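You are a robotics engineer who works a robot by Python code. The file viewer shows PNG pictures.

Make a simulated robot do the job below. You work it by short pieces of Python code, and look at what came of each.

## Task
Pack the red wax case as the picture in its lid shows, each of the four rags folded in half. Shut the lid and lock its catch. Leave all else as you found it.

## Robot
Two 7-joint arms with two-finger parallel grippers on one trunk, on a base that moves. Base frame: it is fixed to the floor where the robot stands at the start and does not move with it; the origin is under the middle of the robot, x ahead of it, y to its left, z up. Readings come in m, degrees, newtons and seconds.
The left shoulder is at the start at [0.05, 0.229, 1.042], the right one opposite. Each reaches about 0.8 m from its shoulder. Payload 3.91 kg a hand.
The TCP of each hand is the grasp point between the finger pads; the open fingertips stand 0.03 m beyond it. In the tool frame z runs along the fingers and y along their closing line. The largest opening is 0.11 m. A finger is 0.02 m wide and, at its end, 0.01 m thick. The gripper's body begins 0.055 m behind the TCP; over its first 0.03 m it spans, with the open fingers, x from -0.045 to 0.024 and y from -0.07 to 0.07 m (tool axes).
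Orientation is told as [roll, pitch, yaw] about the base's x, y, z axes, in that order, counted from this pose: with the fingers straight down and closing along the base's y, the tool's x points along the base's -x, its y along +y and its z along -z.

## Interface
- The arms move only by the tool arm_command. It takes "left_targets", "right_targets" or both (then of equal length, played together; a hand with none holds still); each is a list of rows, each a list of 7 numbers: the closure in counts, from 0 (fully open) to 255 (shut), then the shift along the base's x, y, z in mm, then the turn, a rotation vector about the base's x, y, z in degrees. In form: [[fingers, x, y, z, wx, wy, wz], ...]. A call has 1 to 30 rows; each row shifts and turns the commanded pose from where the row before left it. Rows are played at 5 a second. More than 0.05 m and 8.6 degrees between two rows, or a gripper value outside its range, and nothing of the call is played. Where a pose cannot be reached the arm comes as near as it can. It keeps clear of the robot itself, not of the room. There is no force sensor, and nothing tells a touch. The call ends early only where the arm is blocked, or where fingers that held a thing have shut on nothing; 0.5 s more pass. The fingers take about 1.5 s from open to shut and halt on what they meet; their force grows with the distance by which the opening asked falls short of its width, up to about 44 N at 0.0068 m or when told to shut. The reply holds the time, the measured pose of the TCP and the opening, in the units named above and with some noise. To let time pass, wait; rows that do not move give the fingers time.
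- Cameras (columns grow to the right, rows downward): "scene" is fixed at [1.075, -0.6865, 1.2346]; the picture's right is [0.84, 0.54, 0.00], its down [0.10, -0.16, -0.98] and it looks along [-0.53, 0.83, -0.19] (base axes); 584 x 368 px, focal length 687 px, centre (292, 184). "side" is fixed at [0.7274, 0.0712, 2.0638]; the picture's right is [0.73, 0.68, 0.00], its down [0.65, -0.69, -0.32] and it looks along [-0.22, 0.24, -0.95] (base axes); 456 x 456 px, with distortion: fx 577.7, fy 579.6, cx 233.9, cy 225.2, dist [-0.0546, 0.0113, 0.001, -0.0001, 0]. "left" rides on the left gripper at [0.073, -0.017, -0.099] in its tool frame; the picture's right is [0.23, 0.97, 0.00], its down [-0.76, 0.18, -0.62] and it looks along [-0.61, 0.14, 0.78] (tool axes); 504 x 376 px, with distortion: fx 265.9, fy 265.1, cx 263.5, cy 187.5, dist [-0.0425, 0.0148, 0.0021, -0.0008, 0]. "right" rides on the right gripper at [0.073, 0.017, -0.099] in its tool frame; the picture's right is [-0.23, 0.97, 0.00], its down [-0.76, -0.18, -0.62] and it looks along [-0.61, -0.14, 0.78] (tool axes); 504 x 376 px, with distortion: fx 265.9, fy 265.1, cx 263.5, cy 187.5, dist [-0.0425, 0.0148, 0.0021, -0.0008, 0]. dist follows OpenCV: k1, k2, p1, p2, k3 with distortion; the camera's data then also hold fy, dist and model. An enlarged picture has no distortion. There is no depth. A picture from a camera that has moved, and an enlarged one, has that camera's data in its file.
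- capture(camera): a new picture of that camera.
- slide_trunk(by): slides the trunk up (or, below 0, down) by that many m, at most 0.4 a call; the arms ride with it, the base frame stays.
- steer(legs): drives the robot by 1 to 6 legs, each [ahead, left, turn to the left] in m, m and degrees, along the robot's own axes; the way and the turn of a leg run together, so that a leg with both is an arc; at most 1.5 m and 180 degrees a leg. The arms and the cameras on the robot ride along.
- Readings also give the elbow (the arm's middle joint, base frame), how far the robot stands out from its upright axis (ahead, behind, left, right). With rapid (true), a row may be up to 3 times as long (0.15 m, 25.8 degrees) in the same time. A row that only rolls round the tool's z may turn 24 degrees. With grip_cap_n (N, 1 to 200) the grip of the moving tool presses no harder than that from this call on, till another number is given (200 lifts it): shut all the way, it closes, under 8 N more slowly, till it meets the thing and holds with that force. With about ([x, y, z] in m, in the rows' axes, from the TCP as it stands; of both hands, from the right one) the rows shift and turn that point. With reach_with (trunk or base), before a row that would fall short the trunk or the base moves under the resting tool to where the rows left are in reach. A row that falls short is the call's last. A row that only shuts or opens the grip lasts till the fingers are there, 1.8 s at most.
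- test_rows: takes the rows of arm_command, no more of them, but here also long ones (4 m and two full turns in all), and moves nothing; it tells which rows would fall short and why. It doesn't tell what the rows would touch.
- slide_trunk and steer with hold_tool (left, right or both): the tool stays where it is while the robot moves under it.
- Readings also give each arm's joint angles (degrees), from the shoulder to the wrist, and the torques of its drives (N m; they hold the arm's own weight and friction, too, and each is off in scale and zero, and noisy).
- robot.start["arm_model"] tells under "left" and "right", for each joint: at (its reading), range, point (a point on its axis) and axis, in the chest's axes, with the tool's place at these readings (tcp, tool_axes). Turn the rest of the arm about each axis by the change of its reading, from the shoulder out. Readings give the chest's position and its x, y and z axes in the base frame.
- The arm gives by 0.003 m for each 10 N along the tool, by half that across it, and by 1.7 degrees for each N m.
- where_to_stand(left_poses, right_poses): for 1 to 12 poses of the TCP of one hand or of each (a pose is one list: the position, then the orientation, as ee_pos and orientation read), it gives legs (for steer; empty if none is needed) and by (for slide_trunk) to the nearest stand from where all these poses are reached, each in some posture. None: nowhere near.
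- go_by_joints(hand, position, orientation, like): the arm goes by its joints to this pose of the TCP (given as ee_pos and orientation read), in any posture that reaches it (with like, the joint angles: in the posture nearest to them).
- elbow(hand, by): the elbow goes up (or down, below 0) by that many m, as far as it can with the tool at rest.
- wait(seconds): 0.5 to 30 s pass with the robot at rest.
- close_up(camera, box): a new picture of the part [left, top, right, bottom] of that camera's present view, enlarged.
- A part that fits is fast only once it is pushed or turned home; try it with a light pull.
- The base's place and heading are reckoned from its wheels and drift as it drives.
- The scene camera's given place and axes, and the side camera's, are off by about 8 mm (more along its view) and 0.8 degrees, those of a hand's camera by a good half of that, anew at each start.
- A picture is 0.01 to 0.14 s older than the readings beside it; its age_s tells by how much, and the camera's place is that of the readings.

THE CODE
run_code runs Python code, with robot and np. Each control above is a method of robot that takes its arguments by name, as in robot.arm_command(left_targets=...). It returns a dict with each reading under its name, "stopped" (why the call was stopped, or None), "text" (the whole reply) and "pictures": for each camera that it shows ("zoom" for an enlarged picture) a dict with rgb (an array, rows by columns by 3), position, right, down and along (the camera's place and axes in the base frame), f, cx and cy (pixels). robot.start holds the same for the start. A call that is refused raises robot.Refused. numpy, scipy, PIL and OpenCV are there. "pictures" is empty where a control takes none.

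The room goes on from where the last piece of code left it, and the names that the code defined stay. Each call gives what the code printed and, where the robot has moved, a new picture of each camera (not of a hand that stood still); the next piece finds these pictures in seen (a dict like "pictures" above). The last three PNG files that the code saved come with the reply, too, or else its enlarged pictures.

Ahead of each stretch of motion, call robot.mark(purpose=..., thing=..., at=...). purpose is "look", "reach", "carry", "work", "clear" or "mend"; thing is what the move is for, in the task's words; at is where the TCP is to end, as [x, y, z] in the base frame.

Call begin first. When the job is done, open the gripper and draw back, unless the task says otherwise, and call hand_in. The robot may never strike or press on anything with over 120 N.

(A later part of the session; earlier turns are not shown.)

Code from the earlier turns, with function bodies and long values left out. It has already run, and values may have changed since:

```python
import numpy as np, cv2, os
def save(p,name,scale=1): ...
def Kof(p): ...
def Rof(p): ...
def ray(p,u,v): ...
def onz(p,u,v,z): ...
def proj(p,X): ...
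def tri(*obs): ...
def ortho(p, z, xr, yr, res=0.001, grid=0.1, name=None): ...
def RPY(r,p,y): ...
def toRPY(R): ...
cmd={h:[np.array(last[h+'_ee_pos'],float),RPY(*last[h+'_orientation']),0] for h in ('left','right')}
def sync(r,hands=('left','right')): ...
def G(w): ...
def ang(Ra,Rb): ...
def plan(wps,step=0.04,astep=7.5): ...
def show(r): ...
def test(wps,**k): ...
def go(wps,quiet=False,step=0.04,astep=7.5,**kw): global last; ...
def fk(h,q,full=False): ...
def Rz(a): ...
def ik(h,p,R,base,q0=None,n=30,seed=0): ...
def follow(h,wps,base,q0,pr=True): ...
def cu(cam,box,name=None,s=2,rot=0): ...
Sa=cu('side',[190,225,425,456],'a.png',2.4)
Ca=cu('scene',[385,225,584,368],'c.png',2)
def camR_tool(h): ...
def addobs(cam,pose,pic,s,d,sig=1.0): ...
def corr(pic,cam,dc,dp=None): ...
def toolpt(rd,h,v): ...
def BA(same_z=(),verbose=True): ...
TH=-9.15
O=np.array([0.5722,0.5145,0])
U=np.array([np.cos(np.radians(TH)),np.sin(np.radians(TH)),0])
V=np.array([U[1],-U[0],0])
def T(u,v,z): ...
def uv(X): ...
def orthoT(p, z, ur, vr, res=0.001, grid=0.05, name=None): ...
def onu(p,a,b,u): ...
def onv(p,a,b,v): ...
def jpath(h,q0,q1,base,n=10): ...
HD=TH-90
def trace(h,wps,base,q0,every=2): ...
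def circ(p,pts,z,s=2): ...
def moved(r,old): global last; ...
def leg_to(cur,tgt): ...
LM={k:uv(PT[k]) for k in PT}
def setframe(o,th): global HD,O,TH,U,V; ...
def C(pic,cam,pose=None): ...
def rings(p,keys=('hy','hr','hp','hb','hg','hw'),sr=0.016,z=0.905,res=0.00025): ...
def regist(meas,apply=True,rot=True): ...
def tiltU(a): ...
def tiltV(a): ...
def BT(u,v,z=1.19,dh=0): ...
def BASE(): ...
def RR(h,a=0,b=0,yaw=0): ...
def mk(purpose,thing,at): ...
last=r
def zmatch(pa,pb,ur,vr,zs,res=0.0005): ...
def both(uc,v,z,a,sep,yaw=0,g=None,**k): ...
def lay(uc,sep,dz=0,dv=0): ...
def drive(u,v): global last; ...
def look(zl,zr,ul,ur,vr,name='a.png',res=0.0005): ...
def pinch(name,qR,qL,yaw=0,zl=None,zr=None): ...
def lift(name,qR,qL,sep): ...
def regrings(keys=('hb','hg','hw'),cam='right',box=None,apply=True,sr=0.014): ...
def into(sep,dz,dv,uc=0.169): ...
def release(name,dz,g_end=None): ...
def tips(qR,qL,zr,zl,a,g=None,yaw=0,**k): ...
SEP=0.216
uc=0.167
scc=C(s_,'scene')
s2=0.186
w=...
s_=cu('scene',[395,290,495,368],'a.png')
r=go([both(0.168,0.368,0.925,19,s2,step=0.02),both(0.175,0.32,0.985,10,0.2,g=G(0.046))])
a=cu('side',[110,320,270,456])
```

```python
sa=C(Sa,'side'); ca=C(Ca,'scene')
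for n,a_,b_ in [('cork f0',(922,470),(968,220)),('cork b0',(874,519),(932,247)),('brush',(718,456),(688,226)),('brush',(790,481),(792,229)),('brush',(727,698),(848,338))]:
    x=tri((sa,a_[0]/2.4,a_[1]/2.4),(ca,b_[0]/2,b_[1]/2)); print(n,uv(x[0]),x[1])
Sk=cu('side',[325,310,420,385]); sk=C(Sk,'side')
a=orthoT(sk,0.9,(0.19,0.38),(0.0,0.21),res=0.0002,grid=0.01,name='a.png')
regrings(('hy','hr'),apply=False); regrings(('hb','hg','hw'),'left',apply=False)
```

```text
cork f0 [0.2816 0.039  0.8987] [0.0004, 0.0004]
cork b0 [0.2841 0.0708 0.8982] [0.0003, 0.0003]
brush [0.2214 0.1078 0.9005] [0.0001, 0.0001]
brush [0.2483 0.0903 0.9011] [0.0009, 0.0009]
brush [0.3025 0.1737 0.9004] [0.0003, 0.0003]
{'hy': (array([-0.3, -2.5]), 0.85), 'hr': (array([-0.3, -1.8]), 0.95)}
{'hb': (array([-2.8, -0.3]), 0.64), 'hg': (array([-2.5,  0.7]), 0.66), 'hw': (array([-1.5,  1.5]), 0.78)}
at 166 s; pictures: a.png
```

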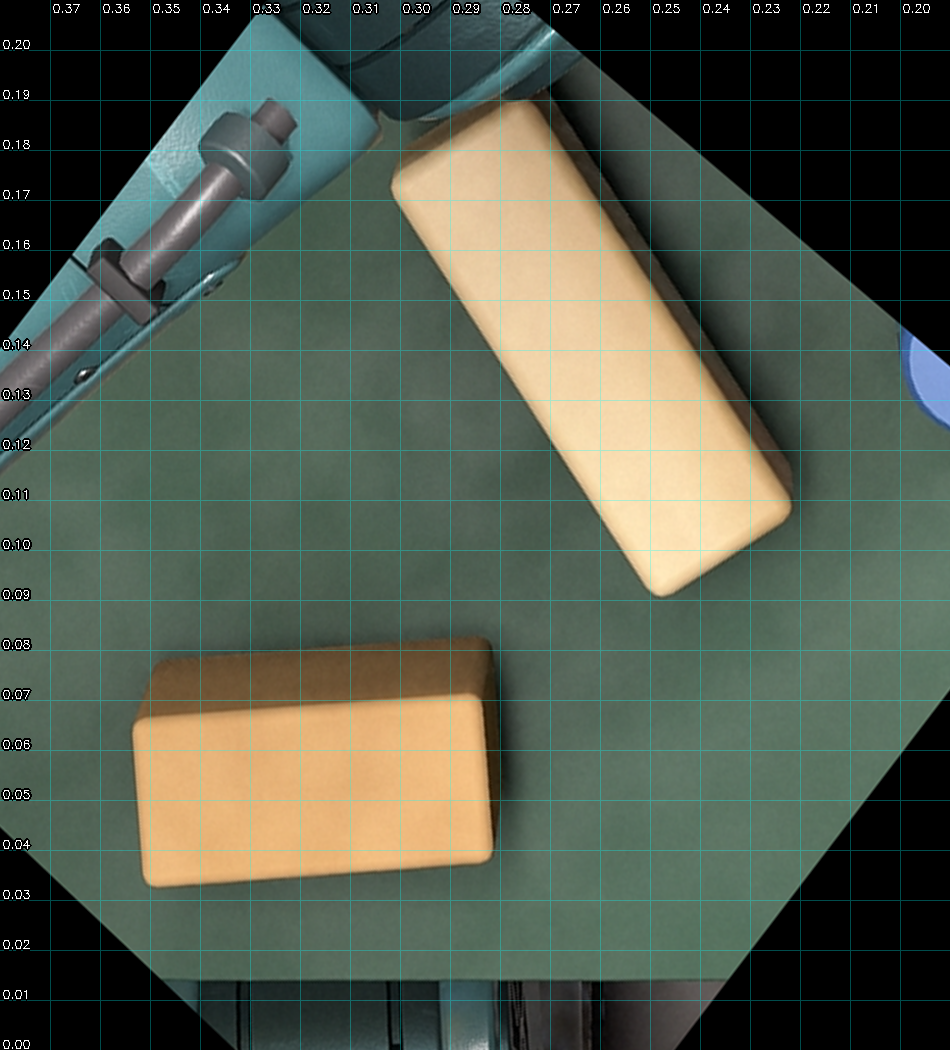

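```python
def disc(p,c0,z,r=0.0145,sr=0.008,res=0.0001,name=None):
    h=r+sr+0.003
    im=orthoT(p,z,(c0[0]-h,c0[0]+h),(c0[1]-h,c0[1]+h),res=res,grid=0)
    f=cv2.GaussianBlur(np.sqrt(im.astype(np.float32)),(0,0),2)
    gx=cv2.Sobel(f,cv2.CV_32F,1,0);gy=cv2.Sobel(f,cv2.CV_32F,0,1)
    a=np.linspace(0,2*np.pi,72,endpoint=False);ca_,sa_=np.cos(a),np.sin(a); n=im.shape[0]
    def sc(x,y,rr):
        X=(x[...,None]+rr*ca_).round().astype(int).clip(0,n-1);Y=(y[...,None]+rr*sa_).round().astype(int).clip(0,n-1)
        g=-(gx[Y,X]*ca_[:,None]+gy[Y,X]*sa_[:,None]).sum(-1)
        return np.sqrt(np.abs(g)).mean(-1)
    best=(-1,)
    yy,xx=np.mgrid[-sr/res:sr/res+1:2,-sr/res:sr/res+1:2]+h/res
    for rr in np.arange(r-0.0006,r+0.00061,0.0001)/res:
        s=sc(xx,yy,rr);j=np.unravel_index(s.argmax(),s.shape)
        if s[j]>best[0]: best=(s[j],xx[j],yy[j],rr)
    _,x,y,rr=best; im=im.copy(); cv2.circle(im,(int(x),int(y)),int(rr),(0,255,255),1)
    if name: save(im,name)
    return np.array([c0[0]+h-x*res,c0[1]+h-y*res]),round(rr*res,4),im
def zoomat(cam,X,half=45):
    p=C(robot.capture(camera=cam)['pictures'][cam],cam); c=proj(p,X)[0]; hw=half*504/376
    box=[int(max(0,c[0]-hw)),int(max(0,c[1]-half)),int(min(504,c[0]+hw)),int(min(376,c[1]+half))]
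    return C(cu(cam,box),cam)
def Rl(yaw=0): return RPY(0,0,HD+yaw)      # closing along u, camera toward the robot
def at(c,ztip,R): return T(c[0],c[1],ztip)-0.03*R[:,2]
RT=RR('right'); CK=np.array([0.3175,0.052]); BR=np.array([0.2622,0.1408])
w=[dict(right=(at(LM['tr'],0.94,RT),RT,G(0.046)),left=(at(CK,0.94,Rl(4.1)),Rl(4.1),G(0.09)))]
test(w)
mk('reach','red wax tin and cork',at(LM['tr'],0.895,RT))
r=go(w)
z=zoomat('right',T(*LM['tr']),55); c,rr,im=disc(z,LM['tr'],0.911,name='a.png'); print(c,rr,c-LM['tr'][:2])
zl=zoomat('left',T(*CK,0.903),70); orthoT(zl,0.904,(0.27,0.37),(0.02,0.09),res=0.0001,grid=0.01,name='b.png');
```

```text
{'left': 13, 'right': 13} every row is in reach
t 169.4 stopped: None
left [0.8628, 0.4089, 0.9708] [-0.3, -0.2, -95.0] w 0.0897 err mm [ 1.8 -0.3  0.8] q [71.3, 37.5, -77.2, 125.5, 78.4, -99.2, 89.7] elbow [1.161, 0.4051, 1.116]
right [0.5774, 0.364, 0.9704] [0.3, 0.2, 170.4] w 0.046 err mm [1.4 0.6 0.4] q [104.8, 41.1, -114.7, 109.3, -84.2, 72.2, -24.7] elbow [0.351, 0.543, 1.2491]
base [0.8143, 0.7592, -99.3] chest [0.8118, 0.7613, 1.1941] out [0.48, 0.3, 0.47, 0.49]
[0.0473 0.1443] 0.0146 [0.0036 0.0006]
at 169 s; pictures: scene, right, left, side, a.png, b.png
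```

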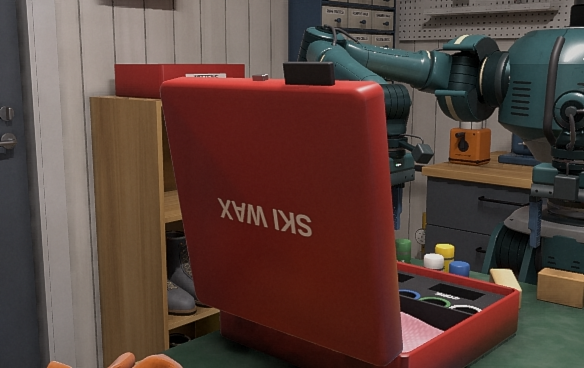

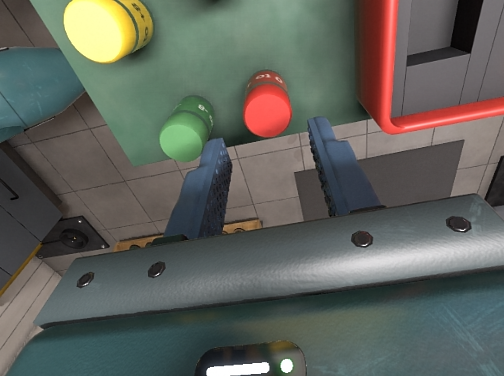

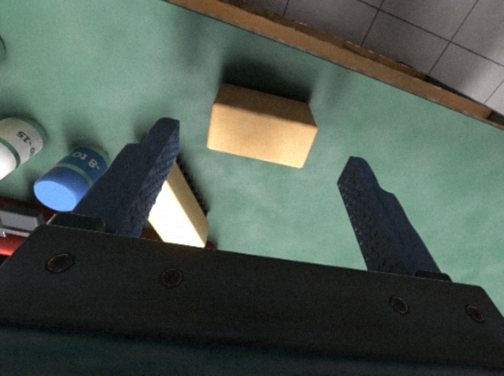

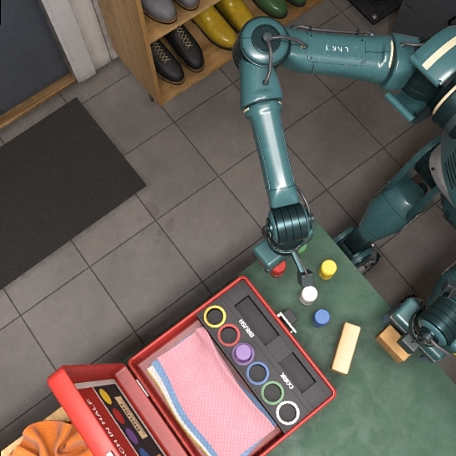

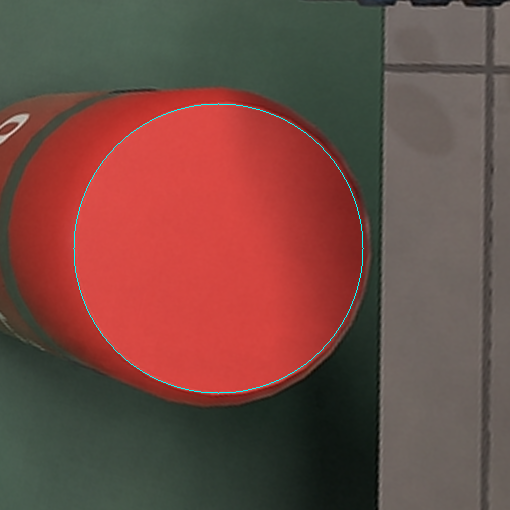

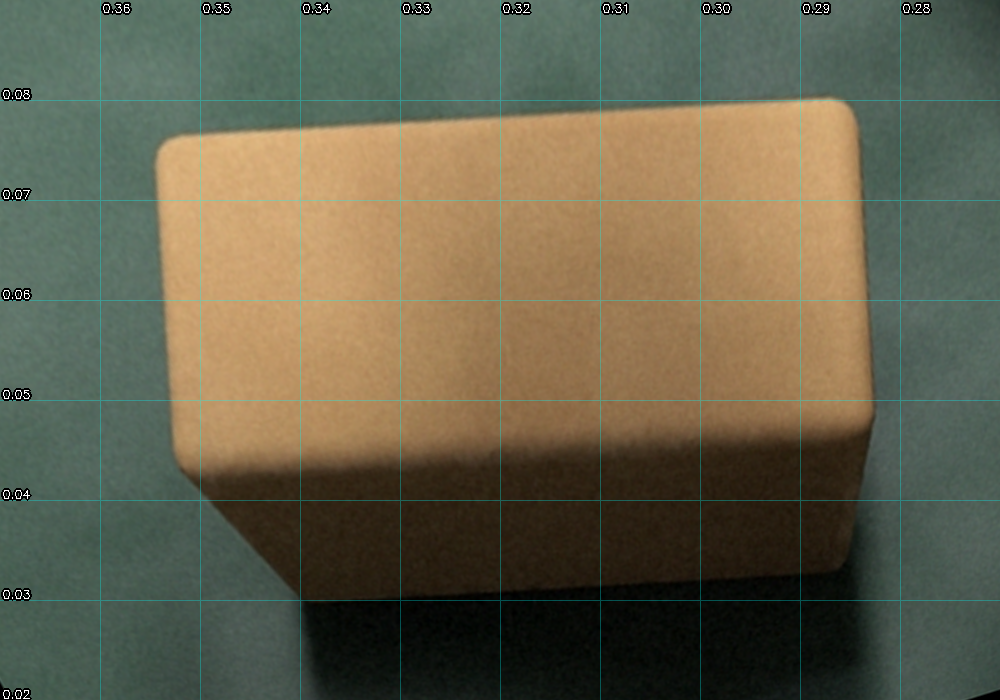

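```python
cr=c.copy(); ck=np.array([0.3185,0.0613])
w=[dict(right=(at(cr,0.92,RT),RT,None),left=(at(ck,0.918,Rl(3.3)),Rl(3.3),None),step=0.02),dict(right=(at(cr,0.895,RT),RT,None),left=(at(ck,0.8895,Rl(3.3)),Rl(3.3),None),step=0.015),dict(right=(None,None,255),left=(None,None,255))]
r=go(w,grip_cap_n=15)
def inhand(h,z):
    p=np.array(last[h+'_ee_pos']); c0=uv(p+0.02*cmd[h][1][:,2])
    zz=zoomat(h,T(c0[0],c0[1],z),55); c,rr,im=disc(zz,c0,z,sr=0.005,name='a.png')
    R=RPY(*last[h+'_orientation']); t=R.T@(T(c[0],c[1],z)-p); print('tin top in tool',t,'r',rr); return t
TT=inhand('right',0.911)
zl=zoomat('left',T(*ck,0.903),90); orthoT(zl,0.904,(0.26,0.38),(0.03,0.10),res=0.000125,grid=0.01,name='b.png'); print(uv(r['left_ee_pos']))
```

```text
t 172.3 stopped: None
left [0.8618, 0.3992, 0.9199] [-0.1, 0.0, -95.9] w 0.0693 err mm [ 1.3 -0.7  0.4] q [66.3, 37.5, -81.3, 121.4, 70.9, -94.4, 85.1] elbow [1.162, 0.413, 1.0929]
right [0.5803, 0.3631, 0.9253] [0.2, 0.2, 170.4] w 0.0307 err mm [0.9 0.8 0.3] q [99.4, 39.3, -116.6, 107.5, -89.1, 68.0, -23.4] elbow [0.3569, 0.533, 1.226]
base [0.8143, 0.7592, -99.3] chest [0.8117, 0.7613, 1.1941] out [0.48, 0.3, 0.47, 0.48]
tin top in tool [-0.001  -0.      0.0143] r 0.0147
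[0.3199 0.0617 0.9199]
at 172 s; pictures: scene, right, left, side, a.png, b.png
```

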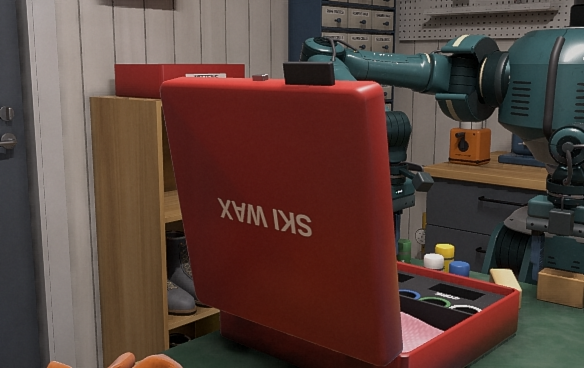

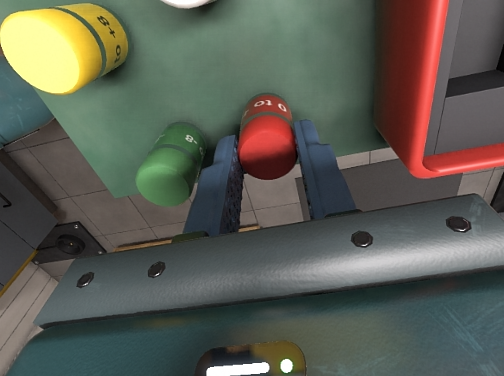

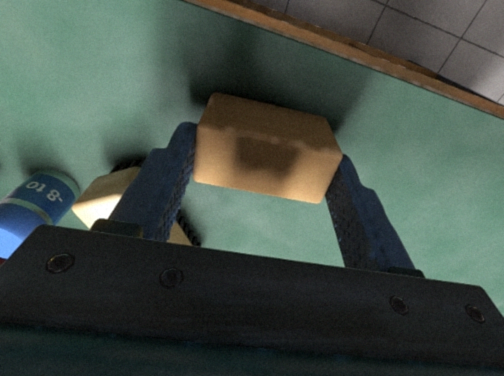

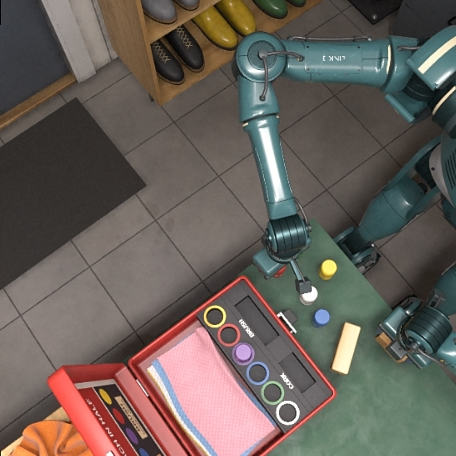

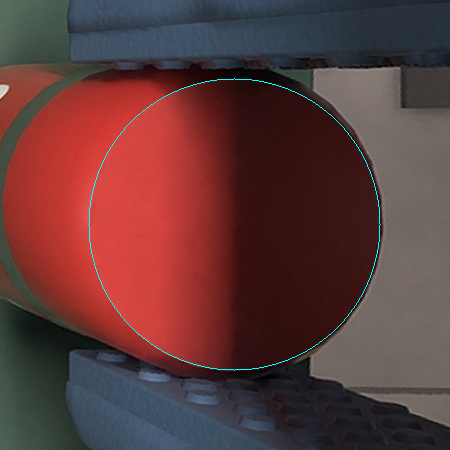

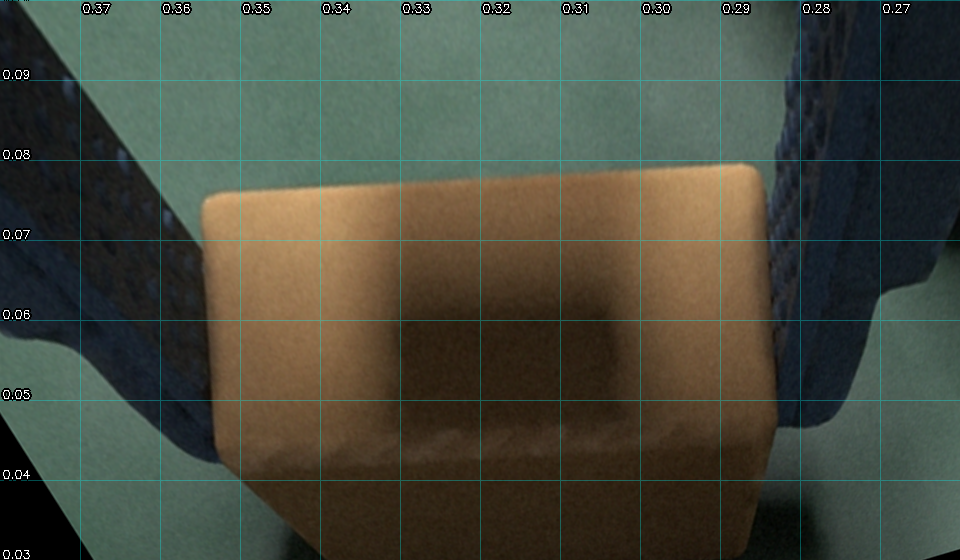

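```python
def hover(k,c,extra=None,R=None,h='right',ztip=0.958,dz=0):
    R=RT if R is None else R
    d=[{h:(at(c,0.95+dz,R),R,None),'step':0.03},{h:(at(0.7*c+0.3*LM[k][:2],0.98+dz,R),R,None)},{h:(at(0.15*c+0.85*LM[k][:2],0.978+dz,R),R,None)},{h:(at(LM[k],ztip+dz,R),R,None),'step':0.02}]
    for i,e in (extra or {}).items(): d[i].update(e)
    return d
def seeholes(k,h='right',z=0.906,name='b.png'):
    p=zoomat(h,T(*LM[k]),100); keys=[q for q in ('hy','hr','hp','hb','hg','hw') if abs(LM[q][0]-LM[k][0])<0.1]
    rr=rings(p,keys,sr=0.008,z=z); print({q:(np.round((v[0]-LM[q][:2])*1000,1),round(v[1],2)) for q,v in rr.items()})
    im=orthoT(p,z,(LM[k][0]-0.035,LM[k][0]+0.075),(0.28,0.35),res=0.000125,grid=0.01)
    if k in rr:
        c=rr[k][0]; x=(LM[k][0]+0.075-c[0])/0.000125;y=(0.35-c[1])/0.000125
        for rad in(0.0177,0.0225): cv2.circle(im,(int(x),int(y)),int(rad/0.000125),(0,255,255),1)
    save(im,name); print('tcp',uv(last[h+'_ee_pos']),last[h+'_orientation']); return rr
mk('carry','red wax tin',at(LM['hr'],0.923,RT))
w=hover('hr',cr,{0:dict(left=(at(ck,0.93,Rl(3.3)),Rl(3.3),None)),1:dict(left=(at([0.316,0.075],0.96,Rl(2)),Rl(2),None)),2:dict(left=(at([0.31,0.13],0.965,Rl(0)),Rl(0),None))})
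r=go(w); rr=seeholes('hr')
```

```text
t 174.7 stopped: None
left [0.8417, 0.3327, 0.9957] [0.1, -0.2, -99.2] w 0.0693 err mm [ 0.8 -0.8  0.7] q [75.7, 31.9, -74.5, 108.3, 80.6, -101.2, 73.9] elbow [1.1321, 0.388, 1.131]
right [0.6013, 0.1866, 0.9876] [-0.1, 0.1, 170.3] w 0.0307 err mm [ 1.   0.5 -0.4] q [96.3, 13.2, -107.8, 53.2, -75.0, 80.8, -51.9] elbow [0.476, 0.457, 1.2209]
base [0.8143, 0.7593, -99.3] chest [0.8116, 0.7615, 1.1934] out [0.66, 0.3, 0.44, 0.35]
{'hy': (array([ 0.3, -3.2]), 0.28), 'hr': (array([ 0. , -2.2]), 0.55), 'hp': (array([-0.5, -1.5]), 0.14)}
tcp [0.0976 0.314  0.9876] [-0.1, 0.1, 170.3]
at 175 s; pictures: scene, right, left, side, b.png
```

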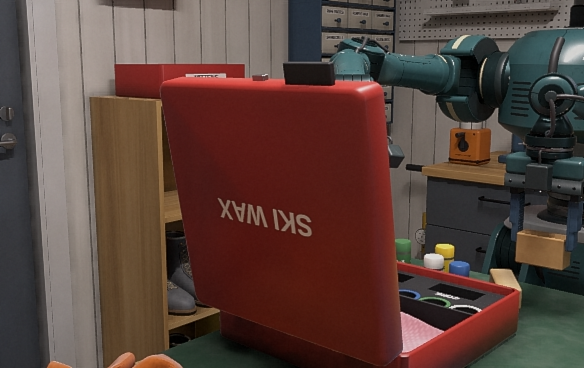

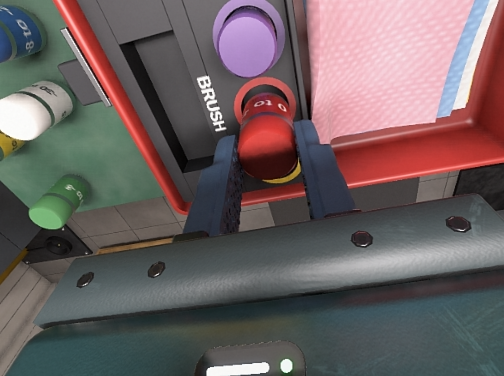

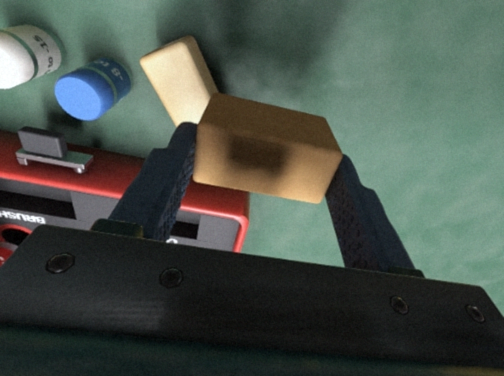

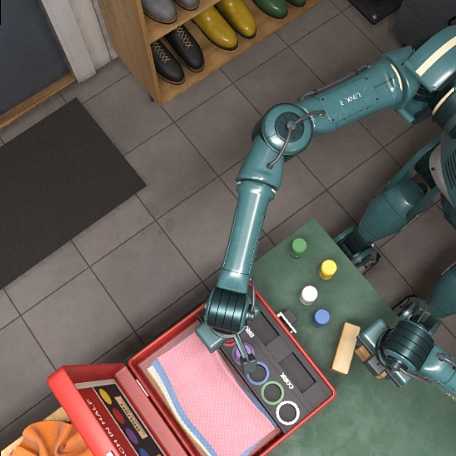

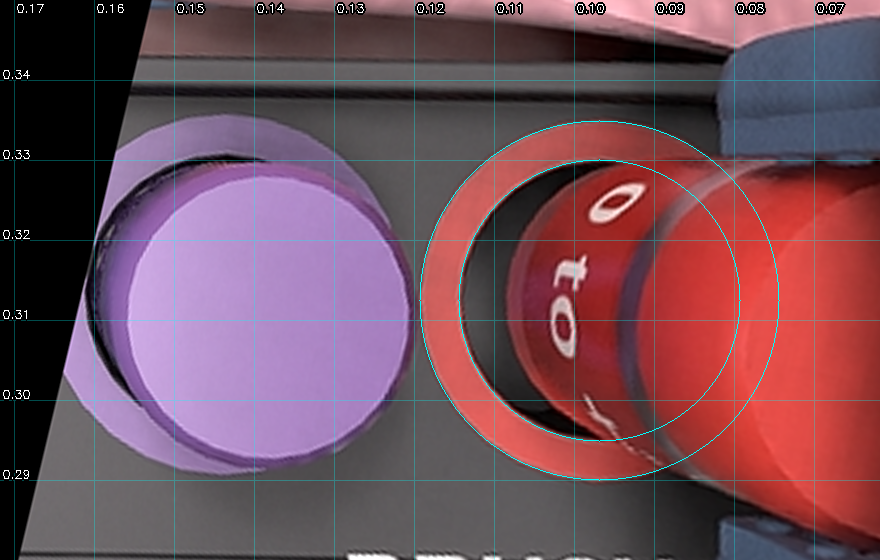

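```python
def seat(target,h='right',tt=np.zeros(3),ztip=0.9235,dz=0):
    R=cmd[h][1]; axis=np.array(last[h+'_ee_pos'])+RPY(*last[h+'_orientation'])@tt
    d=T(target[0],target[1],0)-axis; d[2]=0; print('shift mm',np.round([d@U*1000,d@V*1000],1))
    p=cmd[h][0]+d; z0=ztip+dz-0.03*R[2,2]
    r=go([{h:([p[0],p[1],p[2]-0.008],R,None),'step':0.008},{h:([p[0],p[1],z0],R,None),'step':0.008}]); print(r[h+'_joint torques']); return r
r=seat(rr['hr'][0]); z=cu('right',[190,50,360,200],'a.png')
```

```text
shift mm [-0.9 -1.6]
t 176.4 stopped: None
left [0.8418, 0.3327, 0.9955] [0.1, -0.2, -99.2] w 0.0693 err mm [ 0.9 -0.8  0.5] q [75.7, 31.9, -74.5, 108.3, 80.6, -101.2, 73.9] elbow [1.1321, 0.388, 1.131]
right [0.5999, 0.1883, 0.9538] [0.0, 0.1, 170.8] w 0.0307 err mm [0.2 0.5 0.3] q [93.1, 13.3, -108.6, 53.2, -76.5, 77.6, -52.2] elbow [0.476, 0.456, 1.203]
base [0.8143, 0.7592, -99.3] chest [0.8118, 0.7614, 1.1934] out [0.66, 0.3, 0.44, 0.35]
[17.92, 0.78, 2.81, -1.9, 0.17, -0.1, 0.11]
at 176 s; pictures: scene, right, side, a.png
```

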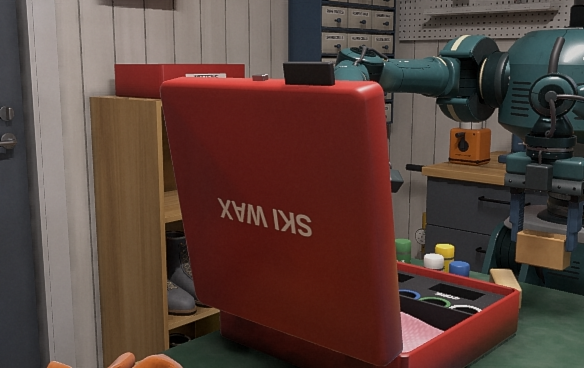

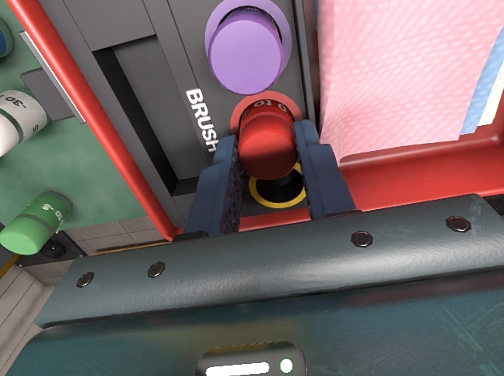

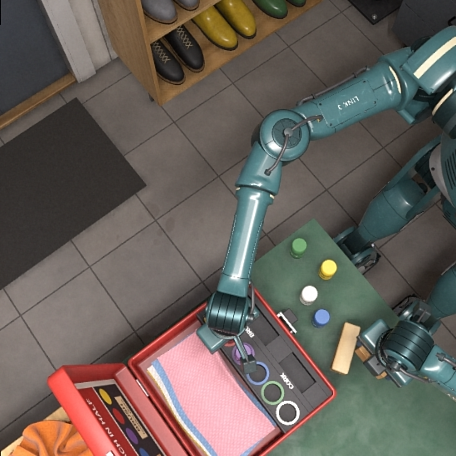

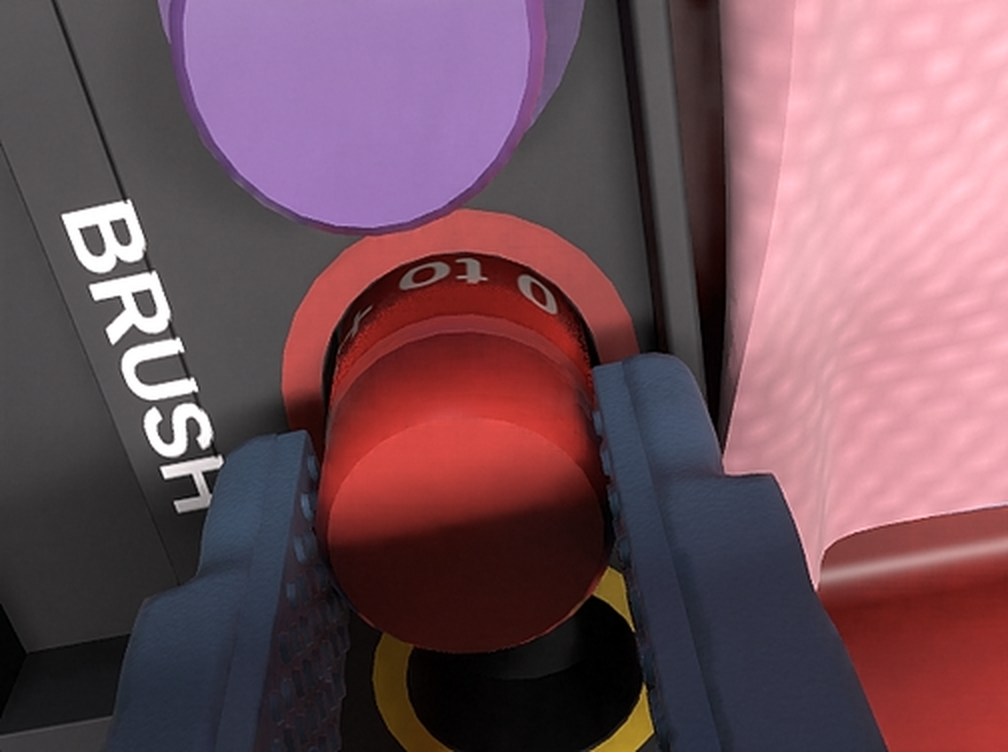

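```python
print(cmd)
print({k:v for k,v in last.items() if k not in('pictures','text')})
for c in ['scene','side','right','left']:
    p=robot.capture(camera=c)['pictures'][c]
    from PIL import Image
    if c in('side','right','left'): Image.fromarray(p['rgb']).resize((p['rgb'].shape[1]*2,p['rgb'].shape[0]*2)).save(f'now_{c}.png')
```

```text
{'left': [array([0.8409, 0.3335, 0.995 ]), array([[ 0.1632,  0.9866,  0.    ],
       [ 0.9866, -0.1632,  0.    ],
       [ 0.    ,  0.    , -1.    ]]), 255], 'right': [array([0.5997, 0.1878, 0.9535]), array([[ 0.9866, -0.1632,  0.    ],
       [-0.1632, -0.9866,  0.    ],
       [ 0.    ,  0.    , -1.    ]]), 255]}
{'stopped': None, 'time_s': 176.4, 'left_ee_pos': [0.8418, 0.3327, 0.9955], 'left_orientation': [0.1, -0.2, -99.2], 'left_gripper_width': 0.0693, 'left_joint angles': [75.7, 31.9, -74.5, 108.3, 80.6, -101.2, 73.9], 'left_joint torques': [12.47, 0.32, 5.74, 1.08, 0.07, -0.06, 0.01], 'left_elbow': [1.1321, 0.388, 1.131], 'right_ee_pos': [0.5999, 0.1883, 0.9538], 'right_orientation': [0.0, 0.1, 170.8], 'right_gripper_width': 0.0307, 'right_joint angles': [93.1, 13.3, -108.6, 53.2, -76.5, 77.6, -52.2], 'right_joint torques': [17.92, 0.78, 2.81, -1.9, 0.17, -0.1, 0.11], 'right_elbow': [0.476, 0.456, 1.203], "right joints allow a turn about the tool's z of": [230.0, -120.0], 'trunk travel left (down, up)': [-0.414, 0.089], 'robot x, y, heading': [0.8143, 0.7592, -99.3], 'stands out': [0.66, 0.3, 0.44, 0.35], 'chest position': [0.8118, 0.7614, 1.1934], 'chest axes': [[-0.1619, -0.9868, 0.0], [0.9868, -0.1619, 0.0], [0.0, 0.0, 1.0]]}
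at 176 s; pictures: now_side.png, now_right.png, now_left.png
```

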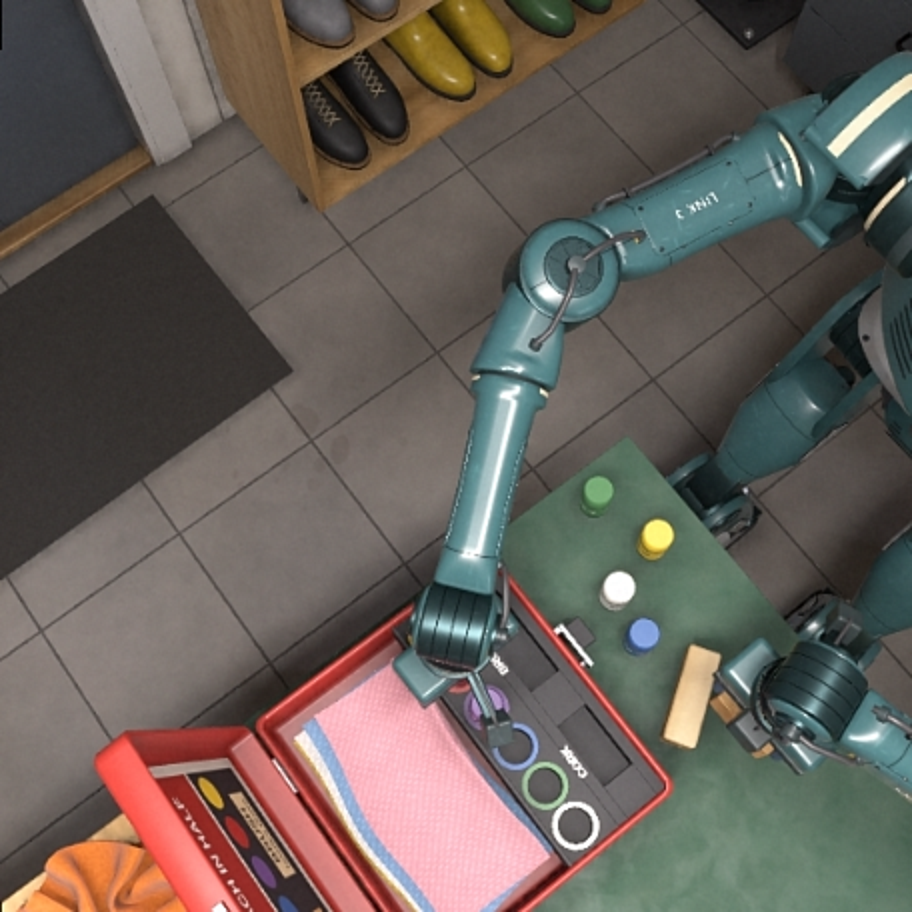

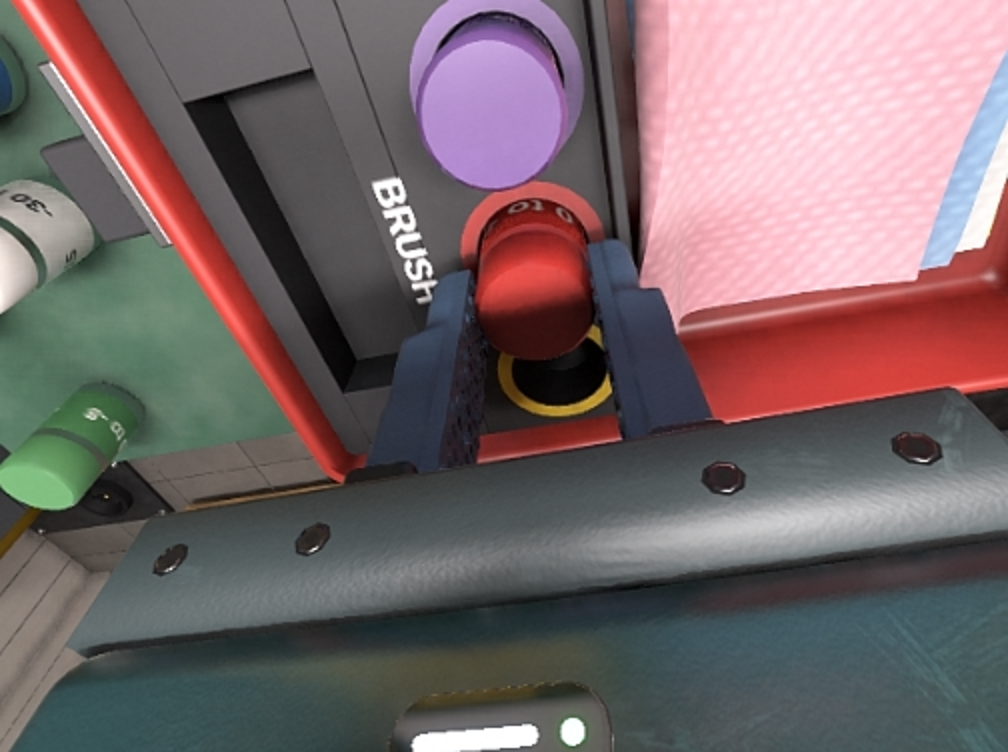

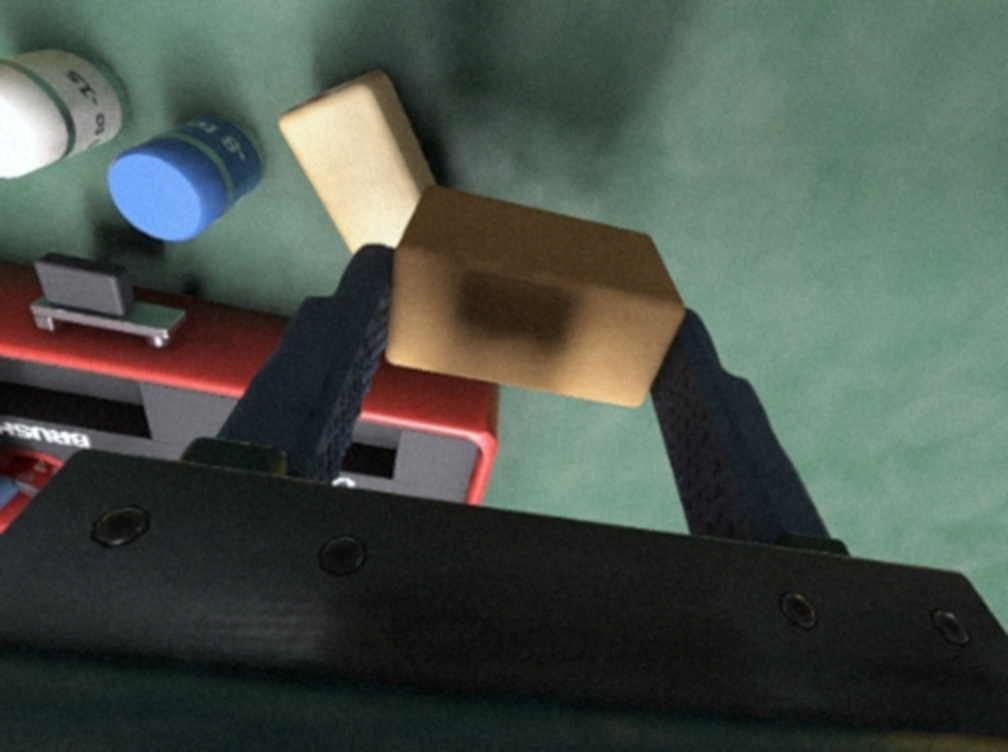

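```python
CS=np.array([0.239,0.2513]); BS=np.array([0.1077,0.2514])
mk('clear','red tin',at((0.0967,0.30),0.965,RT))
go([dict(right=(None,None,G(0.046)))],quiet=True)
p=cmd['right'][0]
go([dict(right=([p[0],p[1],0.985],RT,None),step=0.03)],quiet=True)
mk('reach','yellow tin (right hand), cork to its slot (left hand)',at(LM['ty'],0.94,RT))
R0=Rl(0)
w=[dict(right=(at((0.1,0.27),0.968,RT),RT,None)),
   dict(right=(at((0.108,0.14),0.965,RT),RT,None)),
   dict(right=(at(LM['ty'],0.945,RT),RT,None),left=(at((0.262,0.20),0.967,R0),R0,None)),
   dict(right=(at(LM['ty'],0.94,RT),RT,None),left=(at(CS,0.963,R0),R0,None)),
   dict(left=(at(CS,0.948,R0),R0,None),step=0.02)]
r=go(w)
c,rad,_=disc(zoomat('right',T(*LM['ty']),55),LM['ty'],0.911,name='a.png'); print(c,rad,LM['ty'])
pl=zoomat('left',T(CS[0],CS[1],0.909),110); save(pl['rgb'],'b.png',1.5)
orthoT(pl,0.909,(0.18,0.30),(0.21,0.28),res=0.000125,grid=0.01,name='c.png')
print(uv(last['left_ee_pos']),last['left_orientation'])
```

```text
t 180.5 stopped: None
left [0.752, 0.2246, 0.9785] [0.0, 0.1, -99.3] w 0.0693 err mm [ 1.  -0.8  0.5] q [79.6, 9.9, -77.3, 67.3, 76.4, -96.0, 55.5] elbow [1.014, 0.369, 1.1419]
right [0.6582, 0.4336, 0.9701] [0.2, 0.1, 170.9] w 0.0457 err mm [1.2 0.8 0.1] q [106.1, 32.4, -113.9, 122.9, -86.6, 70.0, -3.1] elbow [0.3861, 0.5138, 1.261]
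base [0.8143, 0.7593, -99.3] chest [0.812, 0.7613, 1.1939] out [0.59, 0.3, 0.34, 0.45]
[0.1177 0.064 ] 0.0147 [0.1123 0.062  0.9092]
[0.2401 0.2519 0.9785] [0.0, 0.1, -99.3]
at 181 s; pictures: scene, right, left, side, a.png, b.png, c.png
```

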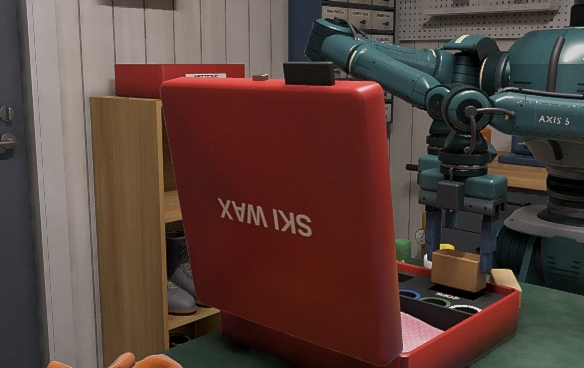

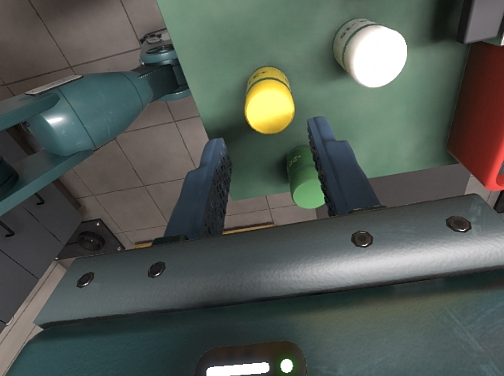

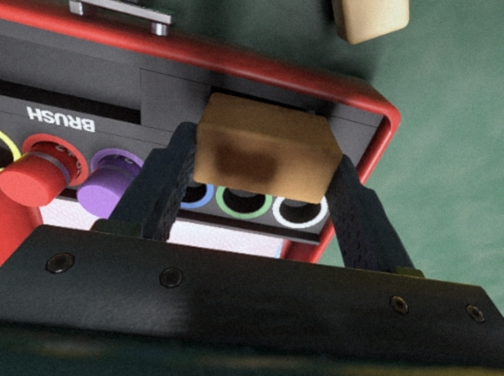

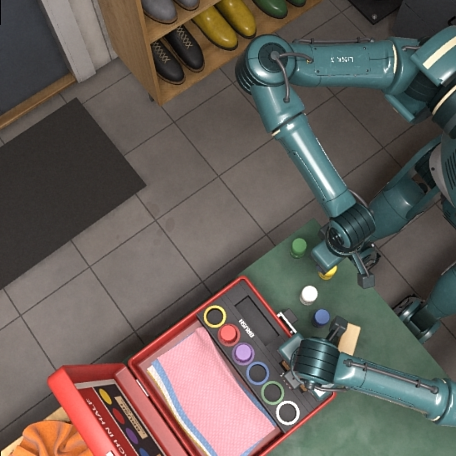

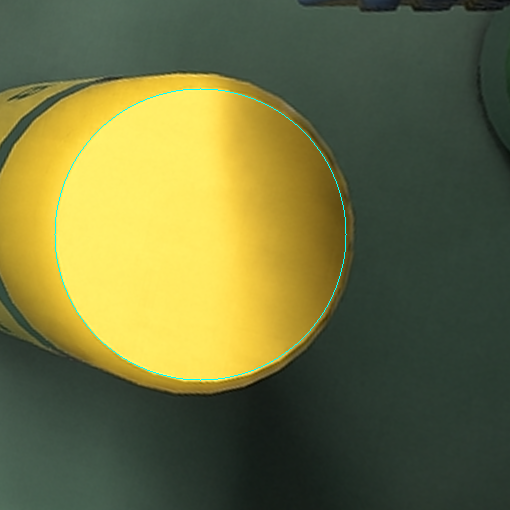

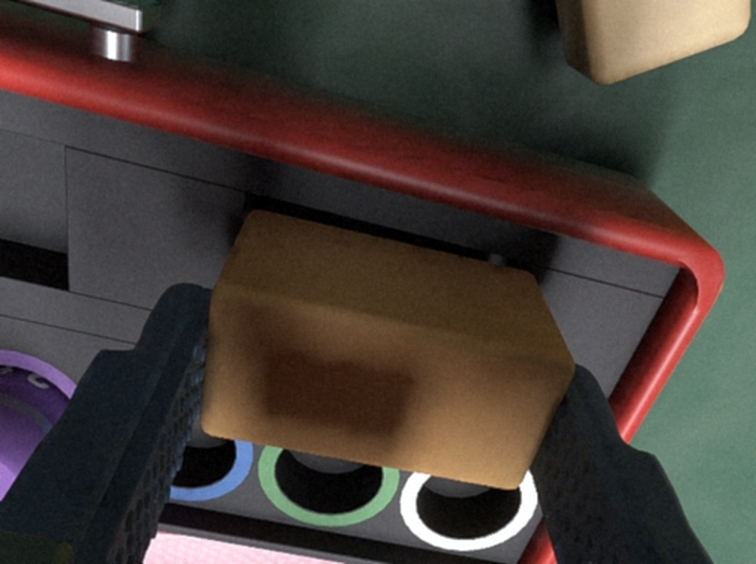

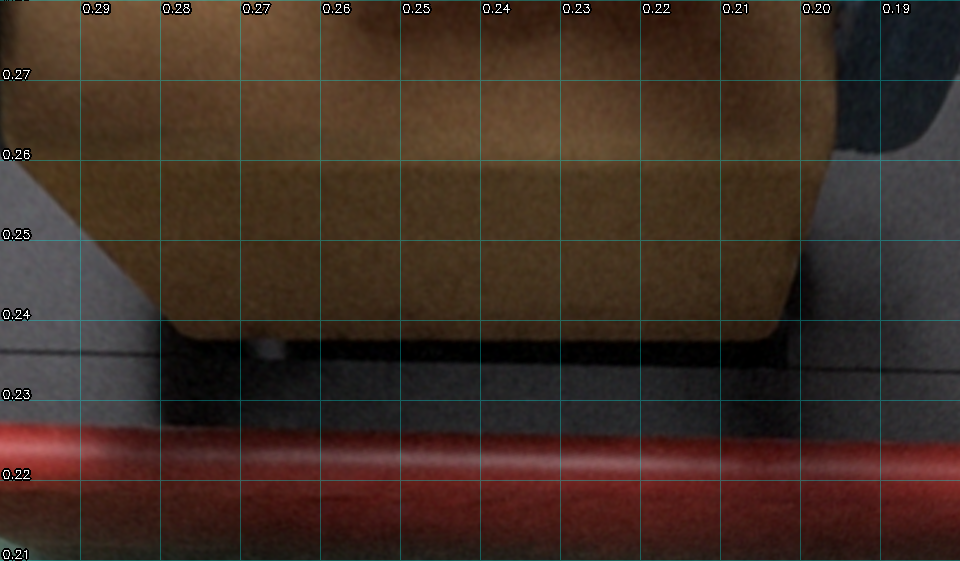

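```python
pl=C(cu('left',[0,20,440,280]),'left')
for z in (0.905,0.909):
    rr=rings(pl,['hr','hp','hb','hg','hw'],sr=0.008,z=z); print(z,{q:(np.round((v[0]-LM[q][:2])*1000,1),round(v[1],2)) for q,v in rr.items()})
print(uv(pl['position']))
orthoT(pl,0.908,(0.10,0.33),(0.21,0.35),res=0.0002,grid=0.01,name='c.png')
```

```text
0.905 {'hr': (array([-4.5,  2.3]), 0.65), 'hp': (array([-4.5,  3. ]), 0.26), 'hb': (array([-2.,  6.]), 0.34), 'hg': (array([-1. ,  7.8]), 0.64), 'hw': (array([1., 9.]), 0.7)}
0.909 {'hr': (array([-1.8, -0.7]), 0.69), 'hp': (array([-2.3,  0.3]), 0.25), 'hb': (array([-1.8,  2.3]), 0.34), 'hg': (array([-1.5,  3.8]), 0.66), 'hw': (array([-0.7,  5. ]), 0.77)}
[0.2212 0.1782 1.0735]
at 181 s; pictures: c.png
```

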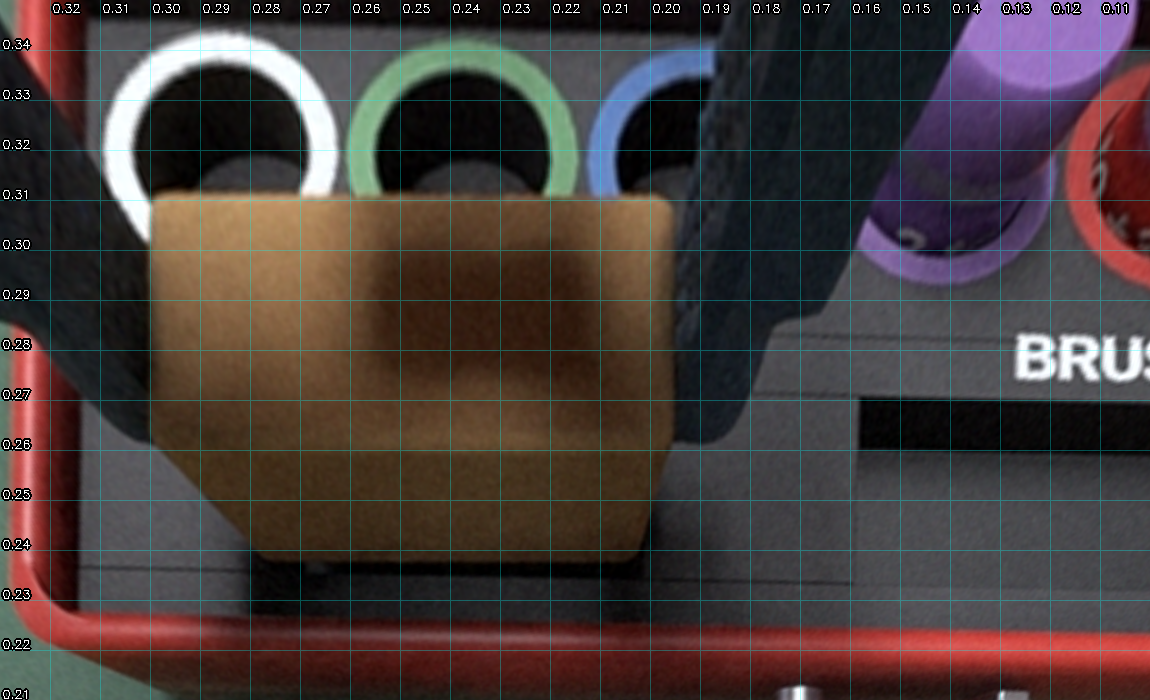

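```python
R1=Rl(-1.3); cs=CS+np.array([-0.0005,0.0024])
mk('carry','cork into its slot (left), reach for yellow tin (right)',at(cs,0.9135,R1))
r=go([dict(left=(at(cs,0.941,R1),R1,None),right=(at(c,0.922,RT),RT,None),step=0.012),
      dict(left=(at(cs,0.9135,R1),R1,None),right=(at(c,0.895,RT),RT,None),step=0.008)],grip_cap_n=15)
print(r['left_joint torques'])
pl=zoomat('left',T(CS[0],CS[1],0.909),120); save(pl['rgb'],'b.png',1.5)
cu('scene',[380,200,540,330],'c.png',1.5)
```

```text
t 185.3 stopped: None
left [0.7429, 0.2188, 0.9626] [2.3, -1.0, 159.4] w 0.0717 err mm [-7.3 -4.3 19.1] q [80.4, 9.7, -81.9, 66.1, 77.9, -89.6, -45.8] elbow [1.0121, 0.369, 1.1449]
right [0.6637, 0.4304, 0.9249] [0.3, 0.2, 170.9] w 0.0457 err mm [ 1.7  0.4 -0.1] q [101.1, 29.2, -117.9, 119.9, -92.9, 65.7, -1.2] elbow [0.3991, 0.4988, 1.2379]
base [0.8142, 0.7592, -99.3] chest [0.8109, 0.763, 1.194] out [0.6, 0.3, 0.33, 0.43]
[-1.99, 3.78, -5.63, -0.84, 0.72, -3.31, 0.0]
at 185 s; pictures: scene, right, left, side, b.png, c.png
```

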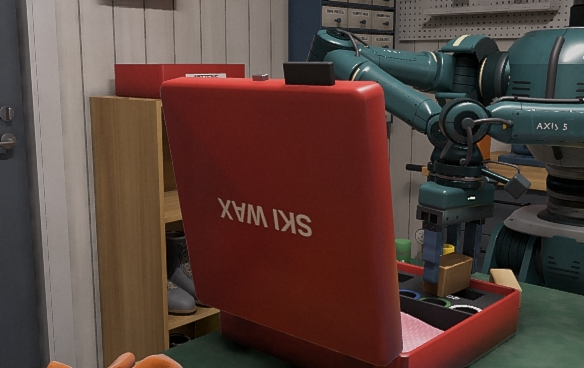

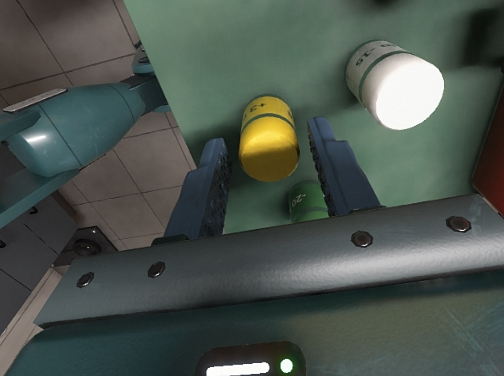

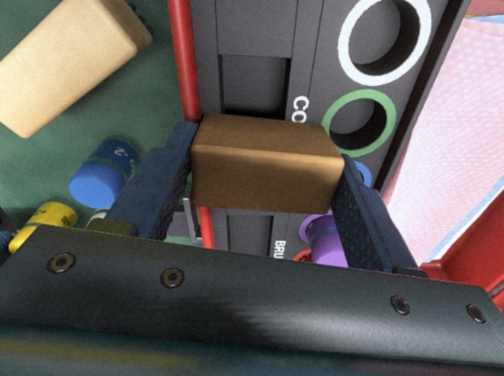

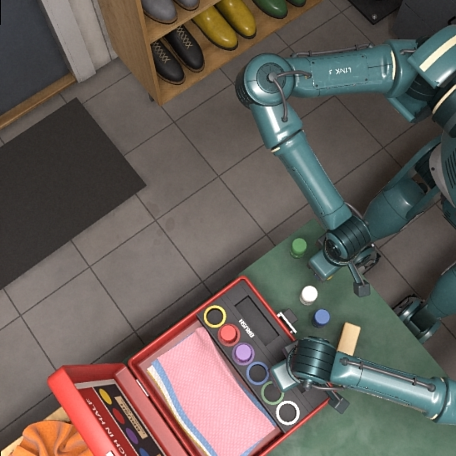

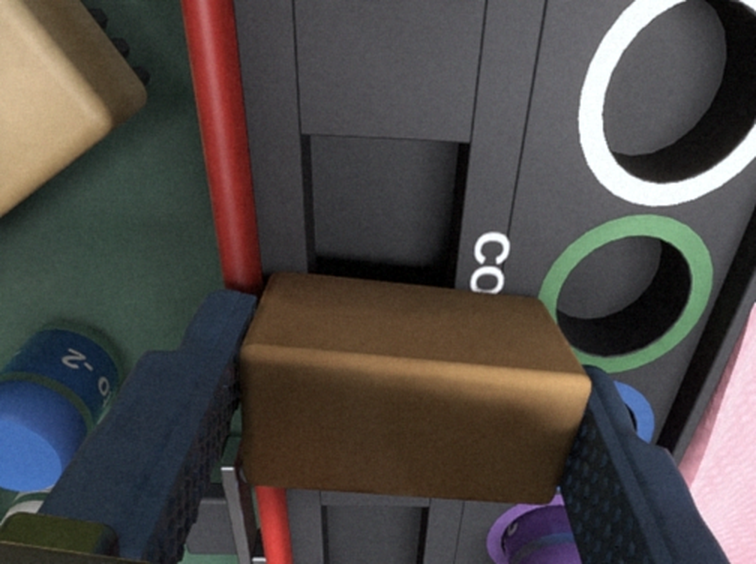

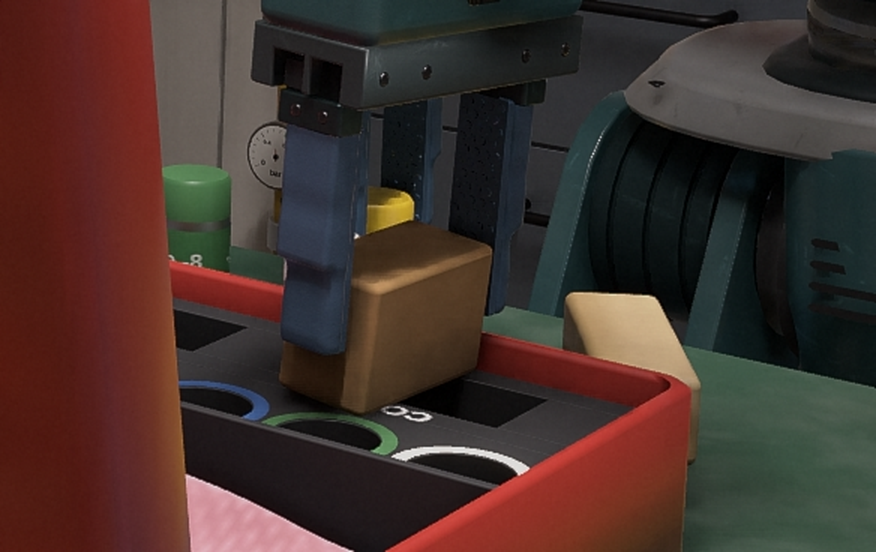

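```python
print(R0, R1)
import types
used=set()
for k,f in list(globals().items()):
    if isinstance(f,types.FunctionType) and f.__globals__ is globals():
        def names(co):
            s=set(co.co_names)
            for x in co.co_consts:
                if isinstance(x,types.CodeType): s|=names(x)
            return s
        used|={n for n in names(f.__code__) if n in globals() and not isinstance(globals()[n],(types.FunctionType,types.ModuleType))}
print(sorted(used))
```

```text
[[ 0.1632  0.9866  0.    ]
 [ 0.9866 -0.1632  0.    ]
 [ 0.      0.     -1.    ]] [[ 0.9391 -0.3435  0.    ]
 [-0.3435 -0.9391  0.    ]
 [ 0.      0.     -1.    ]]
['AM', 'CAL', 'HD', 'KNOWN', 'LM', 'O', 'O0', 'OBS', 'OFF', 'PC', 'PT', 'R0', 'RT', 'Rot', 'S0', 'SEP', 'TH', 'TH0', 'U', 'V', 'W0', 'ZC', 'cmd', 'last', 'robot', 'x']
at 185 s; pictures: none, as the robot has not moved
```

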